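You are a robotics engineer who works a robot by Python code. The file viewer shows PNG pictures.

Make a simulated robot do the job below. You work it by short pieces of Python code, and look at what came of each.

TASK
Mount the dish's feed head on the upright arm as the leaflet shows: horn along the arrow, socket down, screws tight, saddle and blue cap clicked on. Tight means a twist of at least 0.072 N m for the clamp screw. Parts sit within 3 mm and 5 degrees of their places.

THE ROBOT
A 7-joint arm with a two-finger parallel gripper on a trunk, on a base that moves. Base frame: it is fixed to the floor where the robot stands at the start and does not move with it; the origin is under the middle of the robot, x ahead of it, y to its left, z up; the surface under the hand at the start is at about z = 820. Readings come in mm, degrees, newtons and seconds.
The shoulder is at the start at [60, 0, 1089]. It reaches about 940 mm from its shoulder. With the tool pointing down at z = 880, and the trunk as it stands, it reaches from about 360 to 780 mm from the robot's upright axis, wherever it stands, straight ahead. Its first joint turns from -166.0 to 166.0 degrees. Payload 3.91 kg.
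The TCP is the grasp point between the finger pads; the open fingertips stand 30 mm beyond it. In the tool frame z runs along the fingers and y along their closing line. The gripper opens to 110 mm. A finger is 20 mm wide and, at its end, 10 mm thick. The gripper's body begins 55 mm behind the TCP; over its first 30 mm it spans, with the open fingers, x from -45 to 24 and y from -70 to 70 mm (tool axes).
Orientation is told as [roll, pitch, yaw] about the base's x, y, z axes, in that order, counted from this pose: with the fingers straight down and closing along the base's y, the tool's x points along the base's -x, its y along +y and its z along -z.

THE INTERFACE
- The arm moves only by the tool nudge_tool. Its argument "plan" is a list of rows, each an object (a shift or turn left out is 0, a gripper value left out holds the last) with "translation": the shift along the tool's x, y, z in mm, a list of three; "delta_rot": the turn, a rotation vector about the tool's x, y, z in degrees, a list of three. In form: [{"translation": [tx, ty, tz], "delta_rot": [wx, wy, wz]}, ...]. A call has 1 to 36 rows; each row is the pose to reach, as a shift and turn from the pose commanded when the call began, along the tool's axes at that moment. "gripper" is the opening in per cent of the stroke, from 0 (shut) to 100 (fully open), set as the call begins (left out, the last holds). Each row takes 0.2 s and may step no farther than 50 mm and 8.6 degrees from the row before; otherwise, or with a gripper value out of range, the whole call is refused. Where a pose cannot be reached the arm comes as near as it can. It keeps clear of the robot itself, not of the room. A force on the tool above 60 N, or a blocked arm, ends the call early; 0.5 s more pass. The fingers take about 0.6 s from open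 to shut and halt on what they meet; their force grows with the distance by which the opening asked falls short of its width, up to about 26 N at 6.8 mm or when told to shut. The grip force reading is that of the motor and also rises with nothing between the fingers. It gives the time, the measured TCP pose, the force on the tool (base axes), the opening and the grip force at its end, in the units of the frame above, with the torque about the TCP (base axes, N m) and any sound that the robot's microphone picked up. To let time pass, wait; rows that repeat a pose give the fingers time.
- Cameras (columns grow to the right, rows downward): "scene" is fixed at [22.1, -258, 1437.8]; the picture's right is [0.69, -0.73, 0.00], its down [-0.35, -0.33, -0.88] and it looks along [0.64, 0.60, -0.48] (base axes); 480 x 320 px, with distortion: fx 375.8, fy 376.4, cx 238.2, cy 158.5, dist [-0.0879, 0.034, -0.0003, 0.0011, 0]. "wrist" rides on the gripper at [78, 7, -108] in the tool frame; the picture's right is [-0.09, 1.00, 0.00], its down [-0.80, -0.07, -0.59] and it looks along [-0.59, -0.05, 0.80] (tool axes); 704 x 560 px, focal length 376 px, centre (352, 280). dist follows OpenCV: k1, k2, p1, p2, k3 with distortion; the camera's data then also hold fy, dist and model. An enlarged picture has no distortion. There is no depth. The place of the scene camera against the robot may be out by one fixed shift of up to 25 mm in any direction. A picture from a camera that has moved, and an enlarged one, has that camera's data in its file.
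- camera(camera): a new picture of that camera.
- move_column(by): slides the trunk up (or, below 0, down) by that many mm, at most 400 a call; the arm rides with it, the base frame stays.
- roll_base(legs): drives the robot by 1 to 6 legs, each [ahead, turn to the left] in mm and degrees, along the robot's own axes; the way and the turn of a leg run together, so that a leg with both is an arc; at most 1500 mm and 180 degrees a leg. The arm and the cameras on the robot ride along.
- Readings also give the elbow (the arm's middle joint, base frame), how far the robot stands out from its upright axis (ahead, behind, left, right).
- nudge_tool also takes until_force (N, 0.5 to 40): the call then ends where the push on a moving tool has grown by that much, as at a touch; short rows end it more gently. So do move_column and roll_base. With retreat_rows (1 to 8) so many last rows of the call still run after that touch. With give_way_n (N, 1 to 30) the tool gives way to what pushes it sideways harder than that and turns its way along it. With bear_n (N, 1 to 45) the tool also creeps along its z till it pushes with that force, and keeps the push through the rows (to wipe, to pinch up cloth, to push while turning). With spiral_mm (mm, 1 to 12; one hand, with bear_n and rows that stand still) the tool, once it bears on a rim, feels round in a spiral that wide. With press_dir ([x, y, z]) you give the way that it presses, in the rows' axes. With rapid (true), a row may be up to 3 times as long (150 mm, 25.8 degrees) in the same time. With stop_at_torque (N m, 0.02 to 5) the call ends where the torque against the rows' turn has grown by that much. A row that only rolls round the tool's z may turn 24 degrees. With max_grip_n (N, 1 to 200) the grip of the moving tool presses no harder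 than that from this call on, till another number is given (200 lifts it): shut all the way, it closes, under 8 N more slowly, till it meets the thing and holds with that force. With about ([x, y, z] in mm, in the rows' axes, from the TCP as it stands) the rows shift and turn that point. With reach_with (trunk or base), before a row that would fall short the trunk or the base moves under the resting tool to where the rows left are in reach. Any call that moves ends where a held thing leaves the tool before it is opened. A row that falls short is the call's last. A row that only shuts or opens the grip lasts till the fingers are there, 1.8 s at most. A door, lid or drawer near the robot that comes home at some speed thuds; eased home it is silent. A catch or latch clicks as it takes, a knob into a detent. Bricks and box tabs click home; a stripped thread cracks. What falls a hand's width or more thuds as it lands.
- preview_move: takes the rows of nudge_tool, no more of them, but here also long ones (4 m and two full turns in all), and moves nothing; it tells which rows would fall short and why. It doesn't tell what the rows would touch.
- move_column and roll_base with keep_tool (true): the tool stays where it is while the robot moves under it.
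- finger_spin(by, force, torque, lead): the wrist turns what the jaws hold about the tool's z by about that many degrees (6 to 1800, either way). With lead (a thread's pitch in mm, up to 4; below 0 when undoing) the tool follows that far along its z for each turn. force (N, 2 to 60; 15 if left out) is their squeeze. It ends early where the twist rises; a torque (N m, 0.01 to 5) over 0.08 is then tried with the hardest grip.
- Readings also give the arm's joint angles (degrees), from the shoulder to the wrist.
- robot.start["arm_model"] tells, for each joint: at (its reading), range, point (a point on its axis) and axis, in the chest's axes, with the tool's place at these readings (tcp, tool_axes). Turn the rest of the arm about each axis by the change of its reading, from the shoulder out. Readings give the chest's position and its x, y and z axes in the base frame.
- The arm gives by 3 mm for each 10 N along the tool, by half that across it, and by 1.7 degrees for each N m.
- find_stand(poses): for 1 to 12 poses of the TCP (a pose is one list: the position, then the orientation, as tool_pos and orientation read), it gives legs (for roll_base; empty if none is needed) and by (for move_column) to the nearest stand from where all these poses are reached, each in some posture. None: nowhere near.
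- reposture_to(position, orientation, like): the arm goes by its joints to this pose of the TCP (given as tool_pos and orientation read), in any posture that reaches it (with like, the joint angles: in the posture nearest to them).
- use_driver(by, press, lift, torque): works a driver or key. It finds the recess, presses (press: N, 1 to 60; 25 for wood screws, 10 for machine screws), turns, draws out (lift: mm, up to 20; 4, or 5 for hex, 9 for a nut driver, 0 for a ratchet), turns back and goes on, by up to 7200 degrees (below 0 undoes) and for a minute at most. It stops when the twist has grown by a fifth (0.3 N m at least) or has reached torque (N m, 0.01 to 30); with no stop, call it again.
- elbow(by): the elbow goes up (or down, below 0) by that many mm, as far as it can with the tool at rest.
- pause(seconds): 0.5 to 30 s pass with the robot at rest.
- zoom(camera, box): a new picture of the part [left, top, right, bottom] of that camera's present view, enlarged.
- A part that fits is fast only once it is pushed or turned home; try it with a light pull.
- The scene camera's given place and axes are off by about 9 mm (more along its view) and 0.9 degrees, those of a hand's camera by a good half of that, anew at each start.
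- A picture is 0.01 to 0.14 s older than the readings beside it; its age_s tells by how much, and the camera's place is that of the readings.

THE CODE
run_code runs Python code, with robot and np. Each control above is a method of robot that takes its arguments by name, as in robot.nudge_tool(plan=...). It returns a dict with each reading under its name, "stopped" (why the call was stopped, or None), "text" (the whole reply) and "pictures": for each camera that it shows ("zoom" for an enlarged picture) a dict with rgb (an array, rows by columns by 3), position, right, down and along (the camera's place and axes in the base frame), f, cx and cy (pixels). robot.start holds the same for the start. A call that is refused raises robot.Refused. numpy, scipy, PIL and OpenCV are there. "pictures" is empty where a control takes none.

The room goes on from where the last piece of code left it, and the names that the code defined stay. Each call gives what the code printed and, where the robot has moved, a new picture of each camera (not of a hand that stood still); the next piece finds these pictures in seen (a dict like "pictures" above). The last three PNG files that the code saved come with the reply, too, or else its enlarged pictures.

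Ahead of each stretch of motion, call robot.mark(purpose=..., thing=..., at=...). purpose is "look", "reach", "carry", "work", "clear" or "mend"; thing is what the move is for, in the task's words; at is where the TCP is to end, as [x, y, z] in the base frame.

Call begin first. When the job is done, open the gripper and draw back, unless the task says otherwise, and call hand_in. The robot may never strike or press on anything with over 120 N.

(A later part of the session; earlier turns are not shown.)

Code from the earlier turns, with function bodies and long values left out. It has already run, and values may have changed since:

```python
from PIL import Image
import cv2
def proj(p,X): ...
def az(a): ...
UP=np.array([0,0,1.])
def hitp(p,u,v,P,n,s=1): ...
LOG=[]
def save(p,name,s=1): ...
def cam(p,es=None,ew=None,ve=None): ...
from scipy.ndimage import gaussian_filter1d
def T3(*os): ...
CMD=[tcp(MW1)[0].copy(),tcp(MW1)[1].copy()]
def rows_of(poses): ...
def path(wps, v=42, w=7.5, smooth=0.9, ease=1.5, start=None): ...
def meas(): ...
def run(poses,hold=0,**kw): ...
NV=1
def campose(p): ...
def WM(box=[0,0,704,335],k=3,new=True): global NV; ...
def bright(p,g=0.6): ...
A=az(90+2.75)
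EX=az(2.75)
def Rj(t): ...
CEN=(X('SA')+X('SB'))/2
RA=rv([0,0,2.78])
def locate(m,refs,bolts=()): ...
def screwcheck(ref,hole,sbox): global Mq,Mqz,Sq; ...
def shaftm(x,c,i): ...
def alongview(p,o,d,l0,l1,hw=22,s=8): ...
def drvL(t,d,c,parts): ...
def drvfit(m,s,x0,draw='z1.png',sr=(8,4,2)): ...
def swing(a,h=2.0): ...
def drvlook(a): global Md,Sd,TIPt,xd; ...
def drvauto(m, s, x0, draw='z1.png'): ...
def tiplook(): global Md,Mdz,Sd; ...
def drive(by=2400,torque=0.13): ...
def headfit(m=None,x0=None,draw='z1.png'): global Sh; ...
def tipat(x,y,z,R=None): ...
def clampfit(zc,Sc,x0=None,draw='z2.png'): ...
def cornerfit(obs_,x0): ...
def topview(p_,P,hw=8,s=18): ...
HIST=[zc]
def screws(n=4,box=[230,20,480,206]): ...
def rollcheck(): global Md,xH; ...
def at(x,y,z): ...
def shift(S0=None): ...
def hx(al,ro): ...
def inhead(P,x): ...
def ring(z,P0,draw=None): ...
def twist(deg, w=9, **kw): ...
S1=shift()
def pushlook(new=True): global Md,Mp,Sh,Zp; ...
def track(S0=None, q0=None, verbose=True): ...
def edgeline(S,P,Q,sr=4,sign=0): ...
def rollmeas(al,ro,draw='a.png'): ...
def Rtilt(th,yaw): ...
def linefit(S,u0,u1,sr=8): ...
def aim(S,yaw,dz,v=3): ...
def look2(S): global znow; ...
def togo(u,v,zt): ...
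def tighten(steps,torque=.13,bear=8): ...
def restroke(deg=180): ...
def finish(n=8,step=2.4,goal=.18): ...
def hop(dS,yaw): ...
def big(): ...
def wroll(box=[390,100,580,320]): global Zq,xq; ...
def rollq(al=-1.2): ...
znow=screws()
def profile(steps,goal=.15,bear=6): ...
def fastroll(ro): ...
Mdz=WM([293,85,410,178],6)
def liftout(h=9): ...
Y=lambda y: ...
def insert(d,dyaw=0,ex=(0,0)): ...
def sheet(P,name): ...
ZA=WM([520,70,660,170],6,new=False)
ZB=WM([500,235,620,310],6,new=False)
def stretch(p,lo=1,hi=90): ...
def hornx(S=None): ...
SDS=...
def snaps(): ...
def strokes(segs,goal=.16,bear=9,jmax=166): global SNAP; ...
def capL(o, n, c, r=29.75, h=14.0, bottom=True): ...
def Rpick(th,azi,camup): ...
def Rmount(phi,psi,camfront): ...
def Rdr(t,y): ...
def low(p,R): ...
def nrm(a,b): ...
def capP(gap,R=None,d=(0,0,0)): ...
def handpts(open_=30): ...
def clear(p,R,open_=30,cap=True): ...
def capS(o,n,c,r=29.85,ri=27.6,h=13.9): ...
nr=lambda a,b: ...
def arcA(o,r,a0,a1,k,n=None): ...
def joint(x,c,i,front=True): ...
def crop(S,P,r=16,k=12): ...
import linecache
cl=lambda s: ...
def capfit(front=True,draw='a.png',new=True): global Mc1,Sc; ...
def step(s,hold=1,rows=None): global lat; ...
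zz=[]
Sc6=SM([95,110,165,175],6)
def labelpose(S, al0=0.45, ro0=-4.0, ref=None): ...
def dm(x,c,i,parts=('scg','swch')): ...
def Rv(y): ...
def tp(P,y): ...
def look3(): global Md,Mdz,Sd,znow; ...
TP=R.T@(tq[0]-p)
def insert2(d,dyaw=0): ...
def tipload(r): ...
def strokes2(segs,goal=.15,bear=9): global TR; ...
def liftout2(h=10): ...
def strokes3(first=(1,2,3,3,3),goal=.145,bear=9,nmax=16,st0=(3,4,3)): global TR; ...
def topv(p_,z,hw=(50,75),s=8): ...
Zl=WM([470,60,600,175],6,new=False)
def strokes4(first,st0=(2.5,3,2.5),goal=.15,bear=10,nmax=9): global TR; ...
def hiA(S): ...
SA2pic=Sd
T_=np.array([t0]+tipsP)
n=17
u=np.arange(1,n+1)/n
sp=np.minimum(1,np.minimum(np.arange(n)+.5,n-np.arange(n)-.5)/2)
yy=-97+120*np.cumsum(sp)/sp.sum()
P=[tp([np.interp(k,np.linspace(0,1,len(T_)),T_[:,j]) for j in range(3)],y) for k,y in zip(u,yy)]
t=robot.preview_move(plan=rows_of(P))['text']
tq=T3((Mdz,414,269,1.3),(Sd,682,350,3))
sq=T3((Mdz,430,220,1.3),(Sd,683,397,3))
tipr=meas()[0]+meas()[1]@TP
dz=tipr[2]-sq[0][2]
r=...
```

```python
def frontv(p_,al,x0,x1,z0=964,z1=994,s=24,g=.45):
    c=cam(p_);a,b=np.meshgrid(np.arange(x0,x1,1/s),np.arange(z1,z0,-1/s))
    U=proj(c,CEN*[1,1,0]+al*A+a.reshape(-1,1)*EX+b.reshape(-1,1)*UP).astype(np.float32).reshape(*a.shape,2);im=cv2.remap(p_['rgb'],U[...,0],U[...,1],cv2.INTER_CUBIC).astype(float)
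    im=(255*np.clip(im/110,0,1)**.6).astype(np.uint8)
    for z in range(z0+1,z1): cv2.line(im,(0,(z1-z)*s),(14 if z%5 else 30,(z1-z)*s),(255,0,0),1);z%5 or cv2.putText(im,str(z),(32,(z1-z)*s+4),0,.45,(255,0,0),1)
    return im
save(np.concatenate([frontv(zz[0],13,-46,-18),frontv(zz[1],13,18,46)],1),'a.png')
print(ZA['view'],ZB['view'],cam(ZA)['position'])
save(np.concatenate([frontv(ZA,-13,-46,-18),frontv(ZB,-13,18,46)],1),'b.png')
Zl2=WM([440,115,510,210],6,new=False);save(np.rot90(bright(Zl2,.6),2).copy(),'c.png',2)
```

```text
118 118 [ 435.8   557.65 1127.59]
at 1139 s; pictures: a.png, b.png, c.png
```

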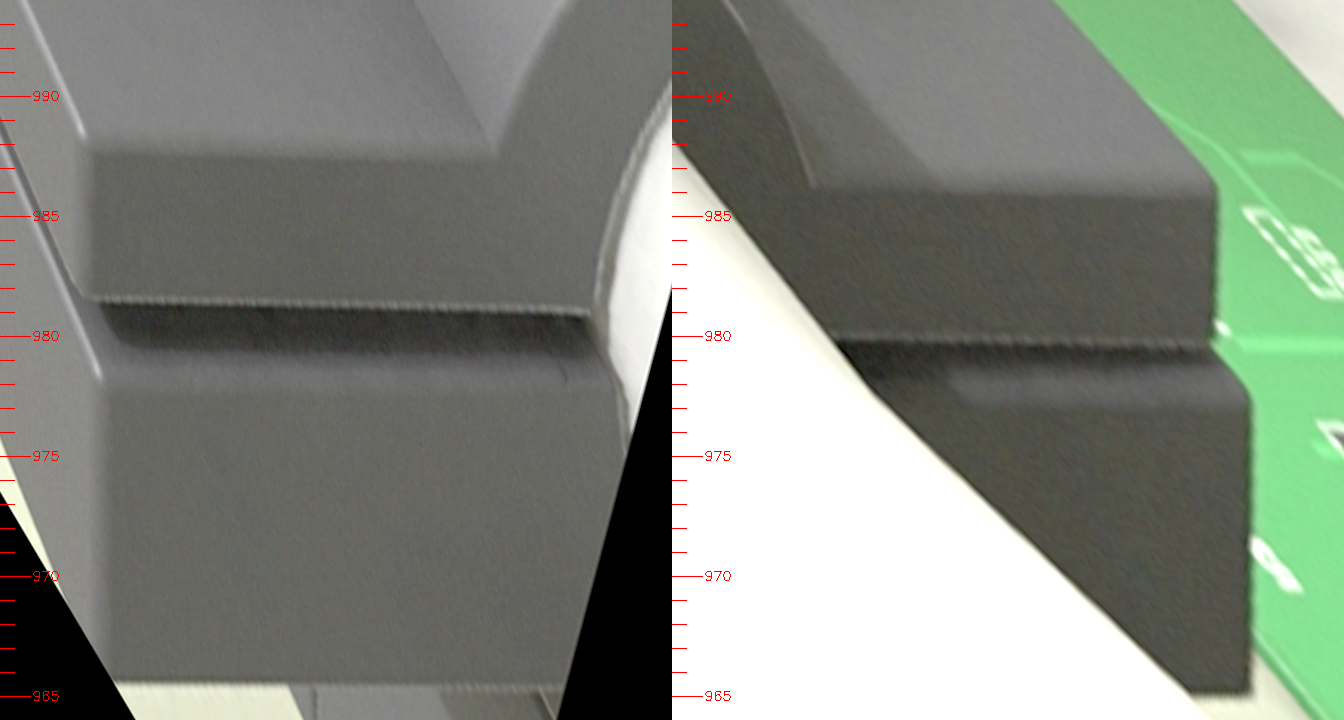

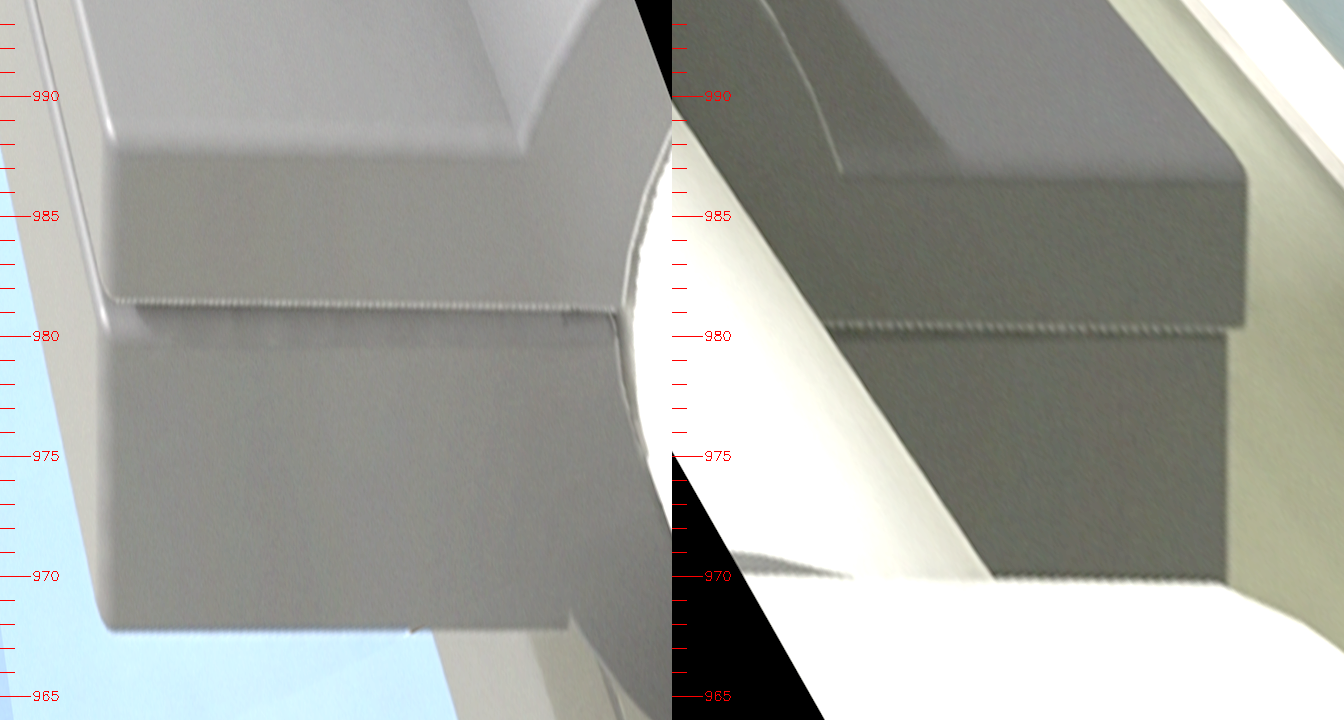

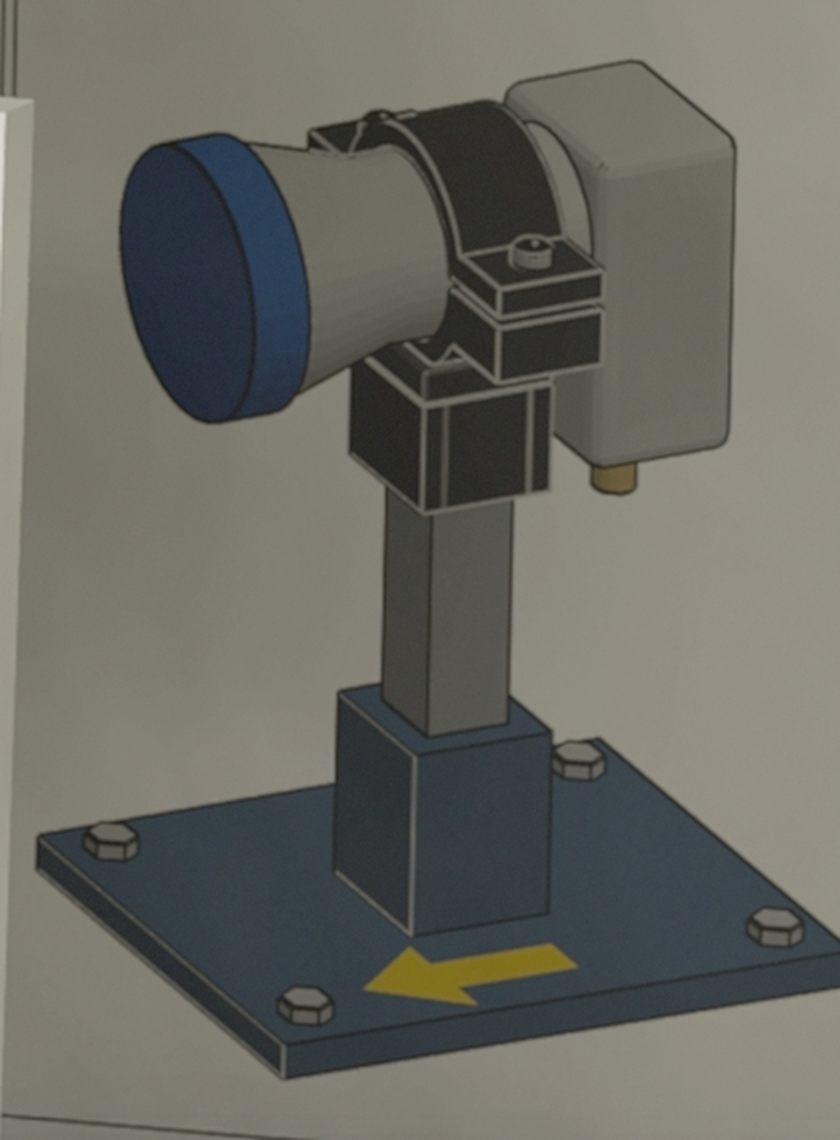

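```python
import glob, json
fs=sorted(glob.glob('*_zoom.png'),key=lambda s:int(s.split('_')[0]));print(len(fs),fs[:3],fs[-3:])
if fs:
    im=Image.open(fs[-1]);print(im.size,im.info)
pics=[(k,v) for k,v in globals().items() if isinstance(v,dict) and 'rgb' in v and isinstance(v.get('view'),str)]
for k,S in pics:
    u=proj(cam(S),np.array([[474,644,989.]]))[0]
    if 15<u[0]<S['rgb'].shape[1]-15 and 15<u[1]<S['rgb'].shape[0]-15: print(k,S['rgb'].shape,round(S['f']),end='; ')
```

```text
0 [] []
MS0 (1280, 1920, 3) 1503; L (648, 564, 3) 2255; S4 (450, 360, 3) 2255; S7 (540, 360, 3) 2255; S8 (318, 360, 3) 2255; S11 (600, 480, 3) 2255; S12 (510, 480, 3) 2255; S13 (510, 480, 3) 2255; S14 (318, 480, 3) 2255; S18 (318, 480, 3) 2255; S19 (240, 360, 3) 2255; S20 (240, 360, 3) 2255; S21 (240, 360, 3) 2255; S25 (216, 324, 3) 2255; Sq (216, 324, 3) 2255; S27 (216, 324, 3) 2255; S28 (216, 324, 3) 2255; Sd (378, 390, 3) 2255; SdA (240, 360, 3) 2255; Sh (330, 390, 3) 2255; Sh0 (330, 390, 3) 2255; Sc (390, 420, 3) 2255; Sc2 (390, 420, 3) 2255; Sb (630, 720, 3) 2255; Sref (330, 390, 3) 2255; S1 (330, 390, 3) 2255; STRK (330, 390, 3) 2255; Ss (180, 270, 3) 2255; SL (540, 440, 3) 1503; S (378, 390, 3) 2255; Sc3 (390, 420, 3) 2255; Sc4 (390, 420, 3) 2255; Sc5 (390, 420, 3) 2255; Sc6 (390, 420, 3) 2255; SREF (540, 480, 3) 2255; SA2pic (378, 390, 3) 2255;
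at 1139 s; pictures: none, as the robot has not moved
```

```python
import re
for k in ['Sh0','Sb','Sref','S1','STRK','Ss','SL']:
    ns=[n for n in range(1,205) if re.search(r'(?<![A-Za-z0-9_])'+k+r'=',''.join(linecache.getlines('code%d'%n)))]
    print(k,ns,hiA(globals()[k]))
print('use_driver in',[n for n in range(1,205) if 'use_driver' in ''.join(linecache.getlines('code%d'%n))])
print('now',hiA(Sd))
names=['Sh0','Sb','Sref','S1','STRK','Ss','Sd']
PAq=np.array([474.1,644.3,988.3]);PBq=np.array([540,647.8,988.5])
save(np.concatenate([np.concatenate([crop(globals()[k],P_,16,6) for k in names],1) for P_ in (PAq,PBq)]),'a.png',1.1)
for h in HIST: print(round(LOG[h['log']]['t']),h['view'],cam(h)['position'].round(0),end=' | ')
```

```text
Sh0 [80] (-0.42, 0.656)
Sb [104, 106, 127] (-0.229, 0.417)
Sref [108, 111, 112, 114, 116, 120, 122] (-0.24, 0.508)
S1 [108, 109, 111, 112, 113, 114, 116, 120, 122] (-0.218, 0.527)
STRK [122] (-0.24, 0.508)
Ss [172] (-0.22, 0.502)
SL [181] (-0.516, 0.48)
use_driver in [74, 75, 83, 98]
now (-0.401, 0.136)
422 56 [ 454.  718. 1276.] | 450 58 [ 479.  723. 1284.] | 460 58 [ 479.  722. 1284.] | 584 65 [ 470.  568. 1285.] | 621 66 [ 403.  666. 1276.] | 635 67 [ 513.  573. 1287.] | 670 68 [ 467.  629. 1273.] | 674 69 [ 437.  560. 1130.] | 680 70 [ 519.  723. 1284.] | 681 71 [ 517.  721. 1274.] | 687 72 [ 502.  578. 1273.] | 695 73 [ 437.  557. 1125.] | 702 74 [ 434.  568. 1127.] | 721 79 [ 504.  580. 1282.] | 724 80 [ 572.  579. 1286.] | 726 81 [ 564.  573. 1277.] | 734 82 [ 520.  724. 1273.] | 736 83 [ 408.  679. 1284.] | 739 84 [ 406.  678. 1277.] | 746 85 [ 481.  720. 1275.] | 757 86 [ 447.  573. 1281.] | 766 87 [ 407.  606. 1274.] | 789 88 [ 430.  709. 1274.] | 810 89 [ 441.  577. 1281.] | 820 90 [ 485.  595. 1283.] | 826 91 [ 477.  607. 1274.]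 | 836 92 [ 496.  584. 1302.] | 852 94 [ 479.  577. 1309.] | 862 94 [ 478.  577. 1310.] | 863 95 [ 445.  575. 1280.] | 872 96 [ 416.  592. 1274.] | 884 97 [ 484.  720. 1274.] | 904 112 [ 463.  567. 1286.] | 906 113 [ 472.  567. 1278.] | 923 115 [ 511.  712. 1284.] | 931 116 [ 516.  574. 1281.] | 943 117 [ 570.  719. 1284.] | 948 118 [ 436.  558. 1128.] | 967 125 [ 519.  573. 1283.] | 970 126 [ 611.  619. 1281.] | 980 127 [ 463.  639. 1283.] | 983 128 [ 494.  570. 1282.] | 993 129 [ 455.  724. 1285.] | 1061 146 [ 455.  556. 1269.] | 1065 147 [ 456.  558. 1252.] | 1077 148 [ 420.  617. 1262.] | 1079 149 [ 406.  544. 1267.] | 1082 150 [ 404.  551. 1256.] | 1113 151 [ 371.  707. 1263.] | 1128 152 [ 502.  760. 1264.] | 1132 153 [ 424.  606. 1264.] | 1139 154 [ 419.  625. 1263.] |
at 1139 s; pictures: a.png
```

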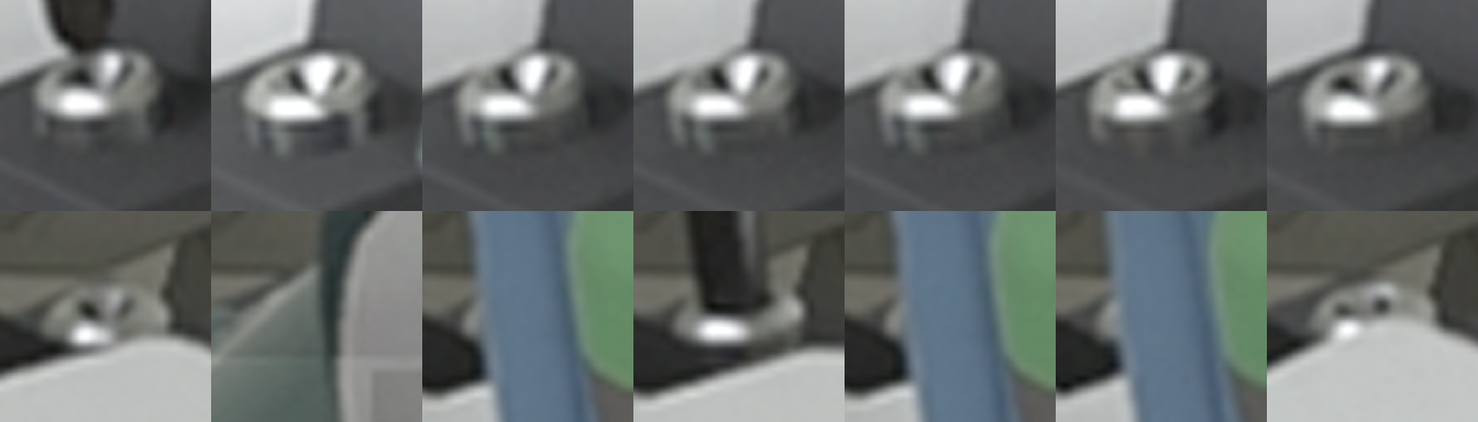

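```python
PH0=hitp(cam(SA2pic),330,542,np.array([473.94,644.17,989.96])-3.5*az(62),az(62),3)
def hi(S,side,hw=1.8,a0=-3,a1=3):
    c=cam(S);g=S['rgb'].astype(np.float32).mean(2);P0=PH0+(66*EX-[0,0,.4])*side
    a,b=np.meshgrid(np.arange(a0,a1+.01,.05),np.arange(-hw,hw+.01,.03));U=proj(c,P0+a.reshape(-1,1)*az(-28)+b.reshape(-1,1)*UP).astype(np.float32).reshape(*a.shape,2)
    v=cv2.remap(g,U[...,0],U[...,1],cv2.INTER_CUBIC);w=np.clip(v-.85*v.max(),0,None);return round(float((w*a).sum()/w.sum()),3),round(float((w*b).sum()/w.sum())-.4*side,3)
for k in['Sh0','Sb','S1','Ss','SREF','Sc6','SA2pic','Sd']: print(k,hi(globals()[k],0),hi(globals()[k],1,1.2,-2.5,1.5))
for t,S in SDS: print(t,hi(S,0),hi(S,1,1.2,-2.5,1.5))
def sidev(S,side,s=40):
    c=cam(S);P0=PH0+66*EX*side;a,b=np.meshgrid(np.arange(-6,8,1/s),np.arange(6,-5,-1/s));U=proj(c,P0+a.reshape(-1,1)*az(-28)+b.reshape(-1,1)*UP).astype(np.float32).reshape(*a.shape,2)
    im=cv2.remap(bright(S,.8),U[...,0],U[...,1],cv2.INTER_CUBIC)
    for z in range(-4,6): cv2.line(im,(0,(6-z)*s),(40 if z else 560,(6-z)*s),(255,0,0),1)
    return im
save(np.concatenate([np.concatenate([sidev(S,0),sidev(S,1)],1) for S in (Sd,S1)]),'a.png')
```

```text
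Sh0 (-0.416, 0.638) (-0.779, -0.804)
Sb (-0.243, 0.388) (-2.08, 0.529)
S1 (-0.328, 0.489) (-0.718, -0.417)
Ss (-0.271, 0.526) (-2.183, -0.009)
SREF (-0.428, 0.357) (-0.465, -0.712)
Sc6 (-0.23, 0.443) (-1.156, -0.328)
SA2pic (-0.4, 0.125) (0.027, -1.078)
Sd (-0.39, 0.127) (-1.067, -0.366)
966.8 (-0.311, 0.389) (-1.209, -0.205)
980.0 (-0.471, 0.556) (-0.467, -0.844)
992.6 (-0.529, 0.198) (-0.343, -0.764)
at 1139 s; pictures: a.png
```

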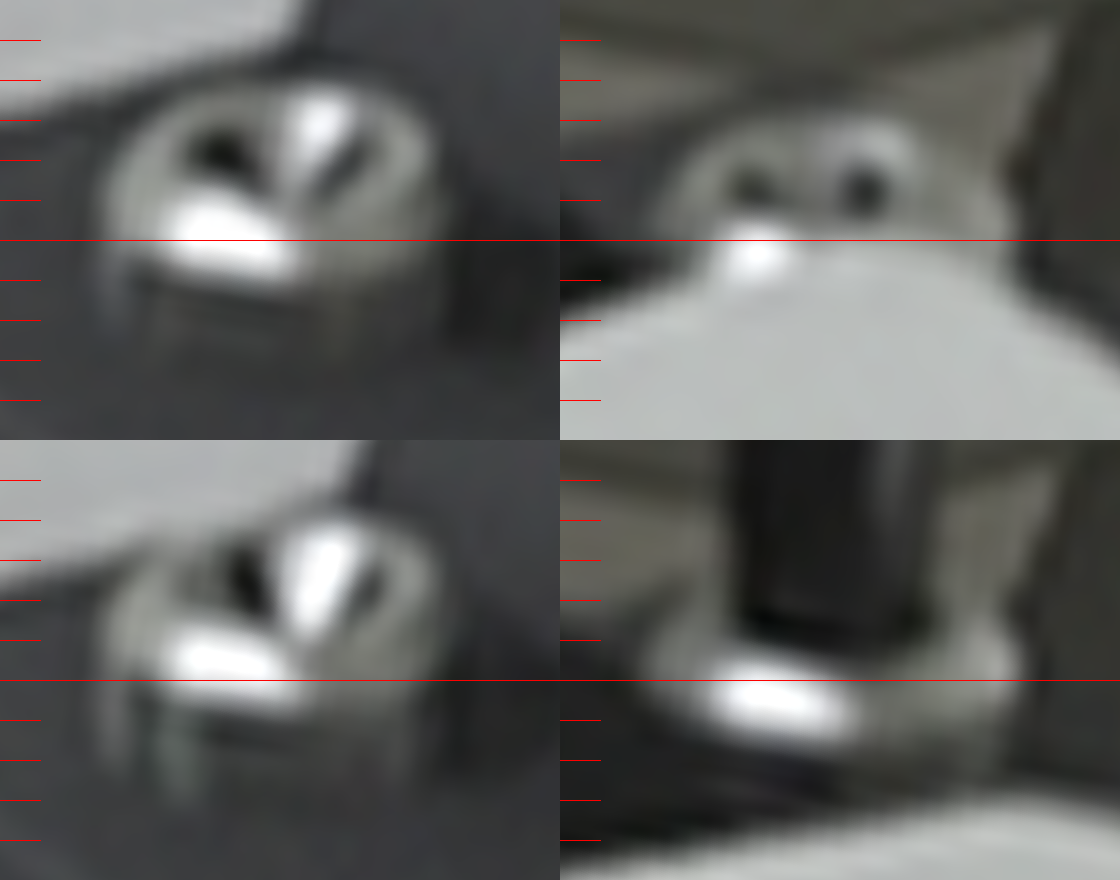

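```python
Zs=[robot.zoom(camera='wrist',box=[414,118,531,211])['pictures']['zoom'] for _ in range(8)]
ZL=dict(Zs[0]);ZL['rgb']=np.mean([z['rgb'] for z in Zs],0).astype(np.uint8);ZLf=np.mean([z['rgb'] for z in Zs],0).astype(np.float32);ZL['view']=NV;ZL['pose']=campose(ZL)
save(np.rot90(bright(ZL,.6),2).copy(),'a.png',2)
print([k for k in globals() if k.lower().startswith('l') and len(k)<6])
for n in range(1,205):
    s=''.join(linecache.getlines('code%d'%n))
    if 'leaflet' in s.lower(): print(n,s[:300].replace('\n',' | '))
```

```text
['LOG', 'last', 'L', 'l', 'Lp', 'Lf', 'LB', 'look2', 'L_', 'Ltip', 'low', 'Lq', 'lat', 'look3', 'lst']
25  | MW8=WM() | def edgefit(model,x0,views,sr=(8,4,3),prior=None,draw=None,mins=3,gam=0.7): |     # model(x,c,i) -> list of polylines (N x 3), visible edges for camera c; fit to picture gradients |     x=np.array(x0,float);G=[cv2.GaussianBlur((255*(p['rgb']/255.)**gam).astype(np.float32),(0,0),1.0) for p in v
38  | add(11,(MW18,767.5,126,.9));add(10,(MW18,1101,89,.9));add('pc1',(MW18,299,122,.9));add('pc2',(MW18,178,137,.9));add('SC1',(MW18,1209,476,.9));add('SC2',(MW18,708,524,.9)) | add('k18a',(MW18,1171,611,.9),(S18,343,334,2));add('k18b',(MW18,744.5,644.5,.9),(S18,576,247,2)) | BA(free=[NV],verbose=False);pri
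at 1139 s; pictures: a.png
```

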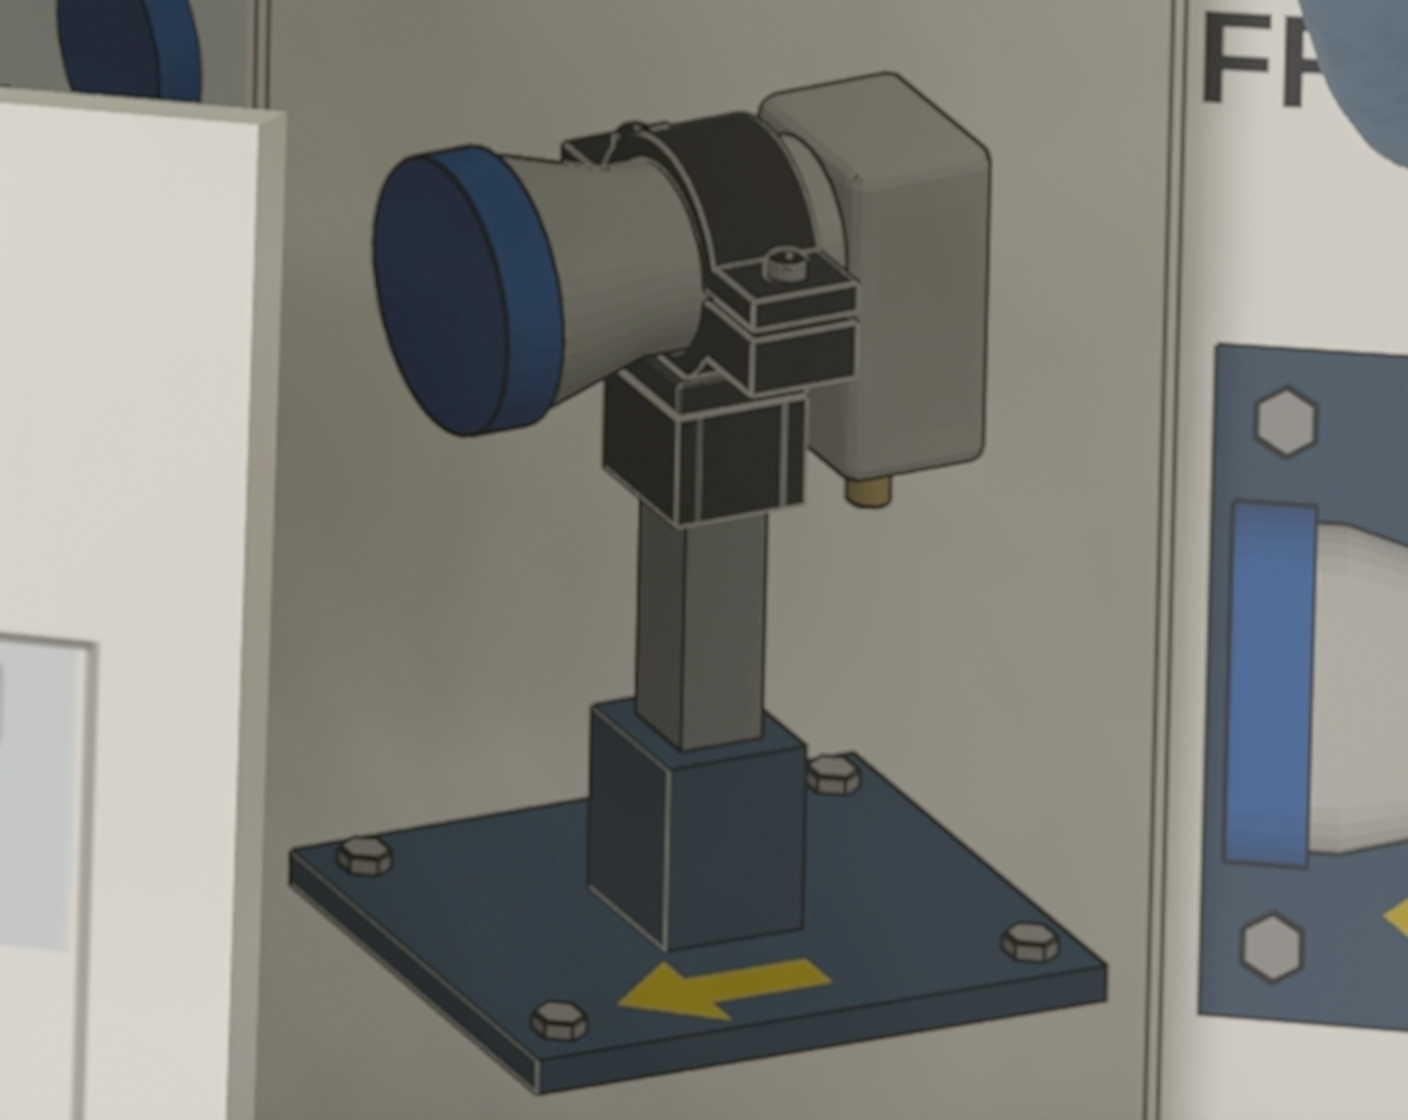

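```python
G=np.rot90(ZLf.mean(2),2).copy()
def prof(x0,x1,sl,y0,y1):
    xs=np.arange(x0,x1,.25);ys=np.arange(y0,y1,.05);X_,Y_=np.meshgrid(xs,ys);return ys,cv2.remap(G,X_.astype(np.float32),(Y_+(X_-x0)*sl).astype(np.float32),cv2.INTER_CUBIC).mean(1)
from scipy.signal import find_peaks
for (x0,x1,sls,y0,y1) in((383,423,np.arange(-.22,-.12,.005),140,203),(358,372,np.arange(.7,1.,.01),128,190)):
    sl=max(sls,key=lambda s:np.sum(np.diff(prof(x0,x1,s,y0,y1)[1])**2));ys,v=prof(x0,x1,sl,y0,y1);pk=find_peaks(gaussian_filter1d(v,6),prominence=6)[0];print(round(sl,3),ys[pk],np.diff(ys[pk]),v[pk].round(0))
im=cv2.resize(np.clip((G[105:215,335:445]-8)*3.2,0,255).astype(np.uint8),None,fx=9,fy=9,interpolation=cv2.INTER_CUBIC);save(im,'a.png')
def sideA(p_,xo,s=30):
    c=cam(p_);a,b=np.meshgrid(np.arange(20,-10,-1/s),np.arange(992,962,-1/s))
    U=proj(c,CEN*[1,1,0]+xo*EX+a.reshape(-1,1)*A+b.reshape(-1,1)*UP).astype(np.float32).reshape(*a.shape,2);im=cv2.remap(p_['rgb'],U[...,0],U[...,1],cv2.INTER_CUBIC).astype(float)
    im=(255*np.clip(im/110,0,1)**.6).astype(np.uint8)
    for z in range(963,992): cv2.line(im,(0,(992-z)*s),(14 if z%5 else 30,(992-z)*s),(255,0,0),1);z%5 or cv2.putText(im,str(z),(32,(992-z)*s+4),0,.45,(255,0,0),1)
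    return im
save(np.concatenate([sideA(zz[0],-42,22),sideA(Sc6,-42,22)],1),'b.png')
```

```text
-0.18 [149.3  163.75 168.9  196.45 200.9 ] [14.45  5.15 27.55  4.45] [56. 52. 58. 56. 50.]
0.75 [135.25 150.25 155.3  183.75] [15.    5.05 28.45] [51. 54. 52. 57.]
at 1139 s; pictures: a.png, b.png
```

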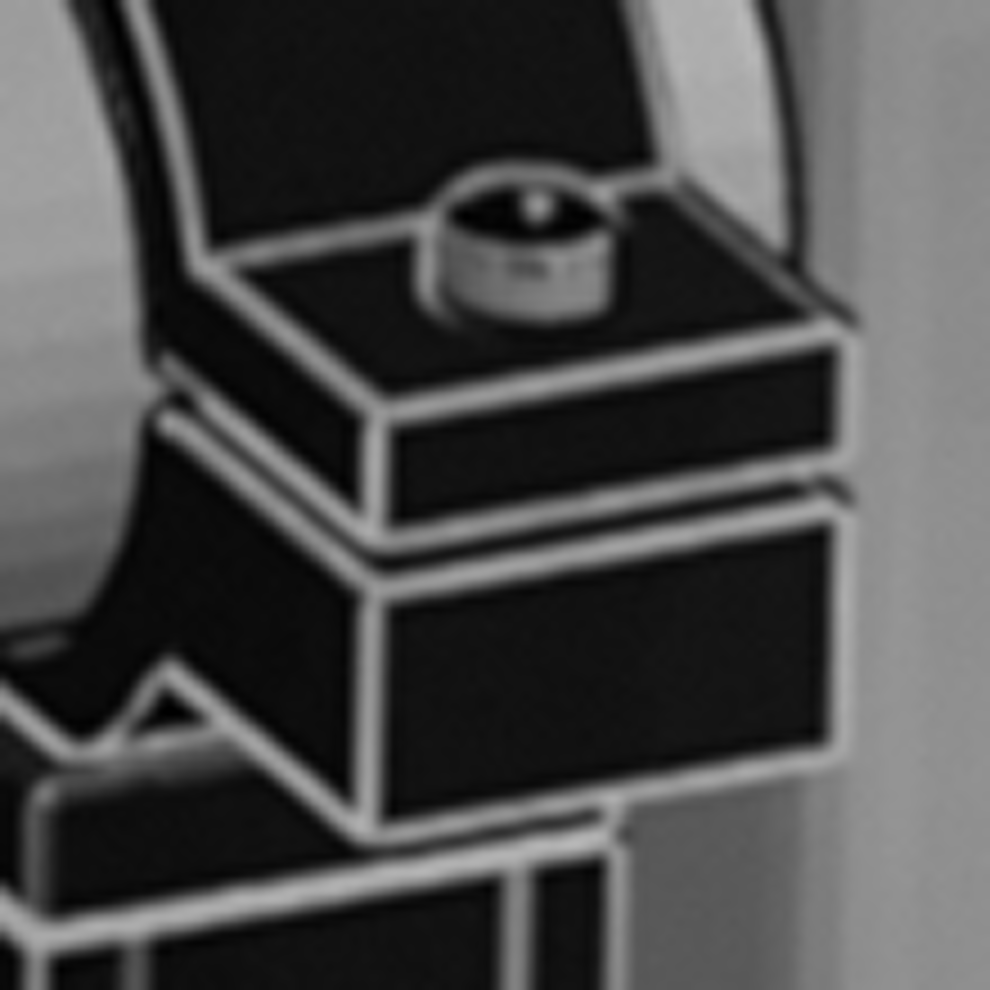

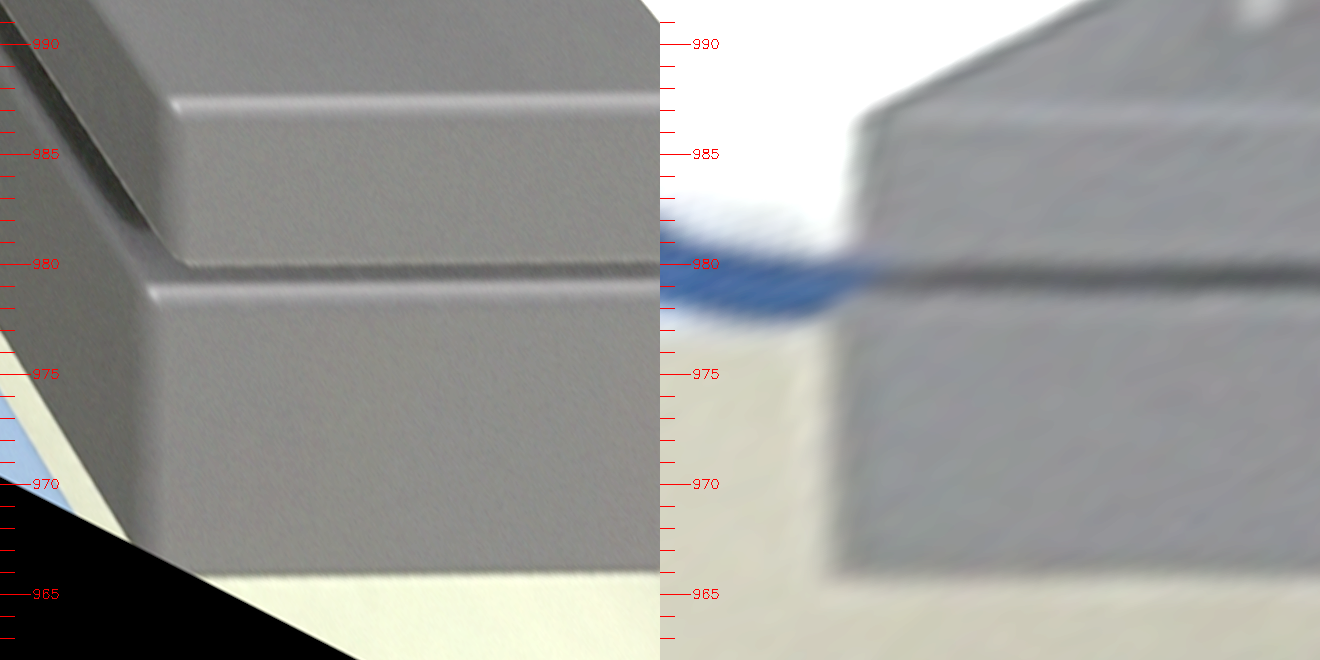

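```python
src=np.float32([[116,526],[828,127],[1052,636],[305,995]])/1.5;s=8
dst=np.float32([[-70,-55],[70,-55],[70,55],[-70,55]]);Hm=cv2.getPerspectiveTransform((dst+[75,60]).astype(np.float32)*s,src)
LT=cv2.warpPerspective(bright(Zl,.7),Hm,(150*s,120*s),flags=cv2.INTER_CUBIC|cv2.WARP_INVERSE_MAP);save(LT,'a.png')
v=LT[(60-12)*s:(60+12)*s].astype(float).mean(0);g=v.mean(1);xs=np.arange(len(g))/s-75
print('dark lines',xs[find_peaks(-gaussian_filter1d(g,1.5),prominence=6)[0]]);print('edges',xs[find_peaks(np.abs(gaussian_filter1d(g,1.5,order=1)),height=2.5)[0]])
for P_ in np.float32([[494.5,433],[619,727]])/1.5: print(cv2.perspectiveTransform(P_[None,None],np.linalg.inv(Hm))[0,0]/s-[75,60])
def topv2(p_,z,x0,x1,a0,a1,s=12):
    c=cam(p_);a,b=np.meshgrid(np.arange(a0,a1,1/s),np.arange(x0,x1,1/s))
    U=proj(c,CEN*[1,1,0]+[0,0,z]+b.reshape(-1,1)*EX+a.reshape(-1,1)*A).astype(np.float32).reshape(*a.shape,2);im=cv2.remap(bright(p_,.7),U[...,0],U[...,1],cv2.INTER_CUBIC)
    for t in range(a0+1,a1): cv2.line(im,((t-a0)*s,im.shape[0]-(12 if t%5 else 26)),((t-a0)*s,im.shape[0]),(255,0,0),1);t%10 or cv2.putText(im,str(t),((t-a0)*s-10,im.shape[0]-30),0,.45,(255,0,0),1)
    return im
print(RA.T@(cam(znow)['position']-CEN));save(topv2(znow,979,5,50,-40,72),'b.png')
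```

```text
dark lines [-69.75 -58.   -22.88 -12.12  52.5   66.5   69.62]
edges [-70.25 -69.5  -58.25 -57.5  -25.   -23.25 -22.5  -12.88  12.12  13.    52.12  52.75  66.    66.75  69.38  70.12]
[ -0.16 -32.92]
[-0.02 33.41]
[-88.35 -16.   284.69]
at 1139 s; pictures: a.png, b.png
```

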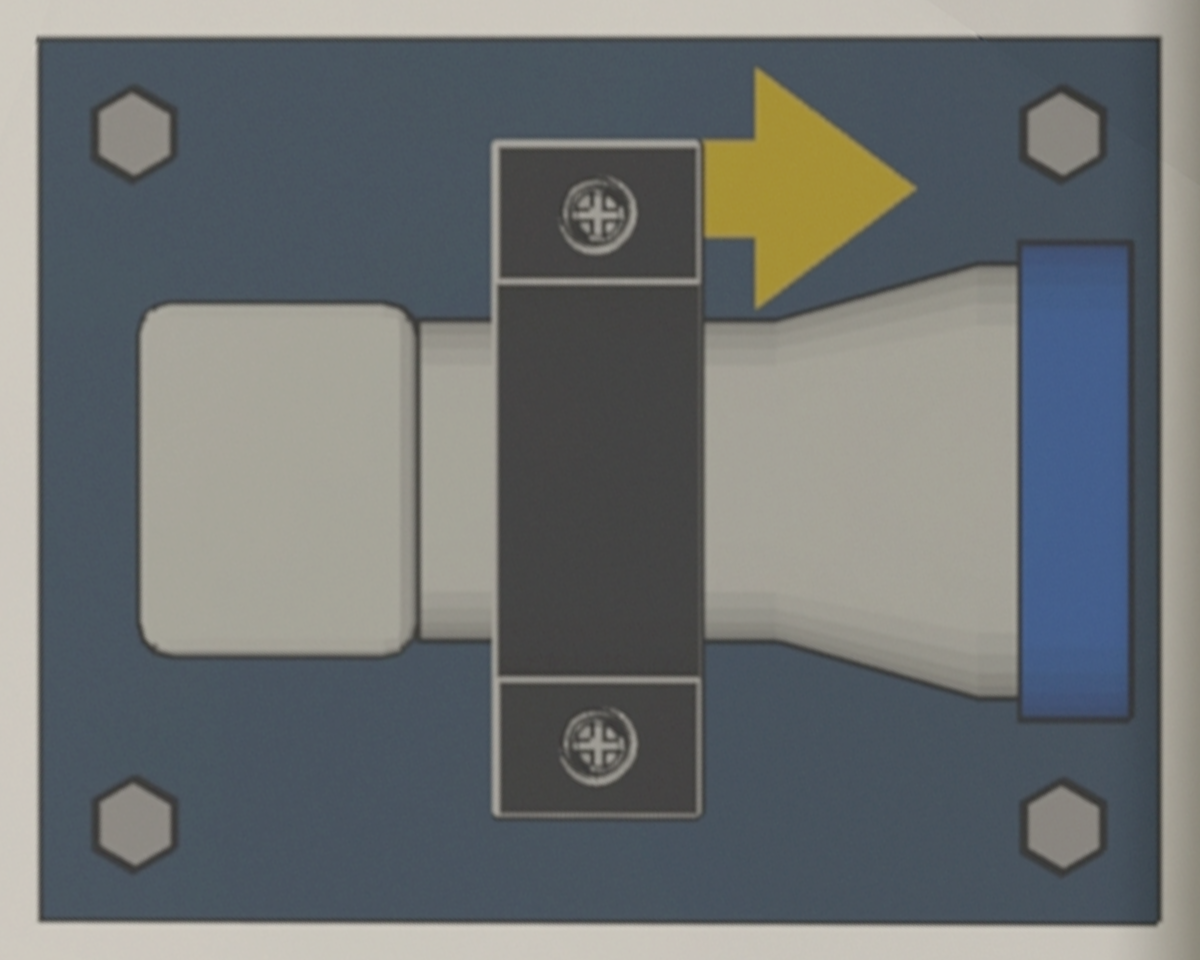

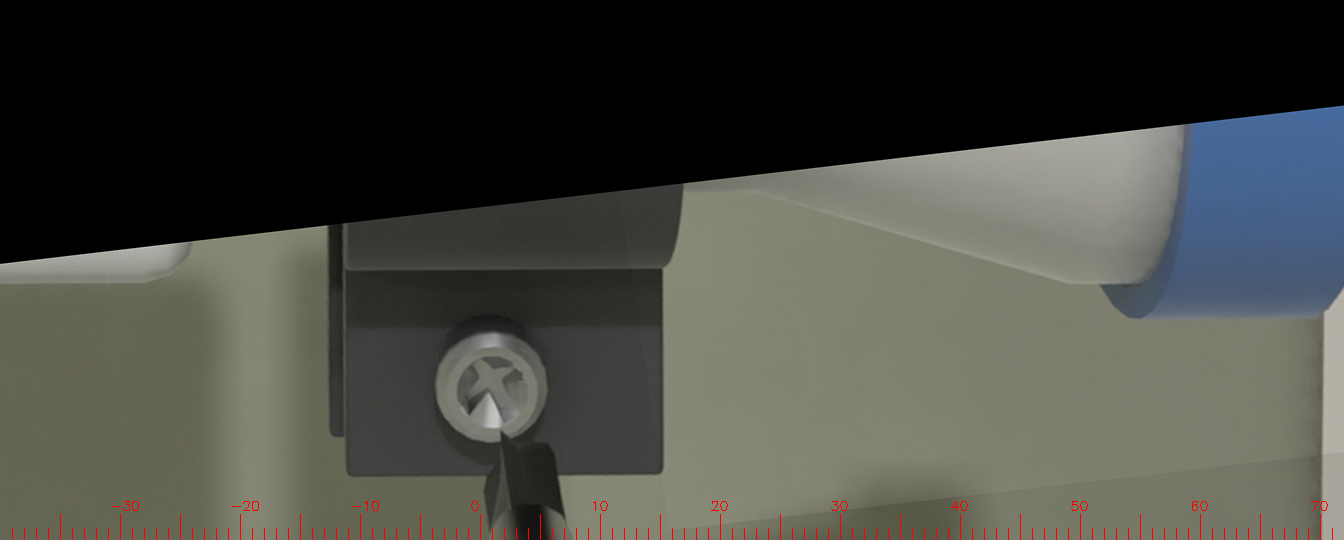

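```python
ZB2=znow
t0=CMD[0]+CMD[1]@TP;HA=np.array([472.6,644.0,998.5])
wps=[tp(t0+[-2,0,19],12),tp((t0+HA)/2+[0,0,24],8),tp(HA+[2,0,19],3),tp(HA,1)]
P=path(wps,v=14,w=7,smooth=.6);print([(p+R@TP).round(0).tolist() for p,R in P])
robot.mark(purpose='mend',thing='clamp screw',at=tp([474,644,987],1)[0].round(1).tolist())
r=run(P,hold=2);look3()
```

```text
[[540.0, 648.0, 1002.0], [537.0, 648.0, 1013.0], [527.0, 647.0, 1019.0], [513.0, 646.0, 1021.0], [500.0, 646.0, 1021.0], [487.0, 645.0, 1019.0], [477.0, 644.0, 1013.0], [473.0, 644.0, 1003.0], [473.0, 644.0, 999.0]]
stopped: None; t: 1141.4; tool_pos: [462.1, 645.9, 1185.9]; orientation: [-0.1, -21.5, 1.0]; force: [-0.9, -0.5, 0.1]; mean force: [-0.23, -0.27, -0.85]; ft_torque: [-0.03, 0.01, -0.04]; width: 32.8; grip_force: 25.5; joint angles: [-15.7, -1.7, 38.0, 113.0, -19.2, 56.5, 61.5]
  cmd [ 462.51  643.65 1185.53] [ -0.08 -21.36   1.01] meas-cmd [-0.41  2.25  0.37] [-0.02 -0.14 -0.02]
tcp [ 461.82  645.73 1184.79] tip [472.48 645.72 997.8 ] axis [ 0. -0. -1.] VE [ 0.58 -0.31  0.44 -0.02 -0.07 -0.16]
head (array([-2.15, -4.26]), 0.32)
at 1141 s; pictures: scene, wrist, a.png, b.png, c.png
```

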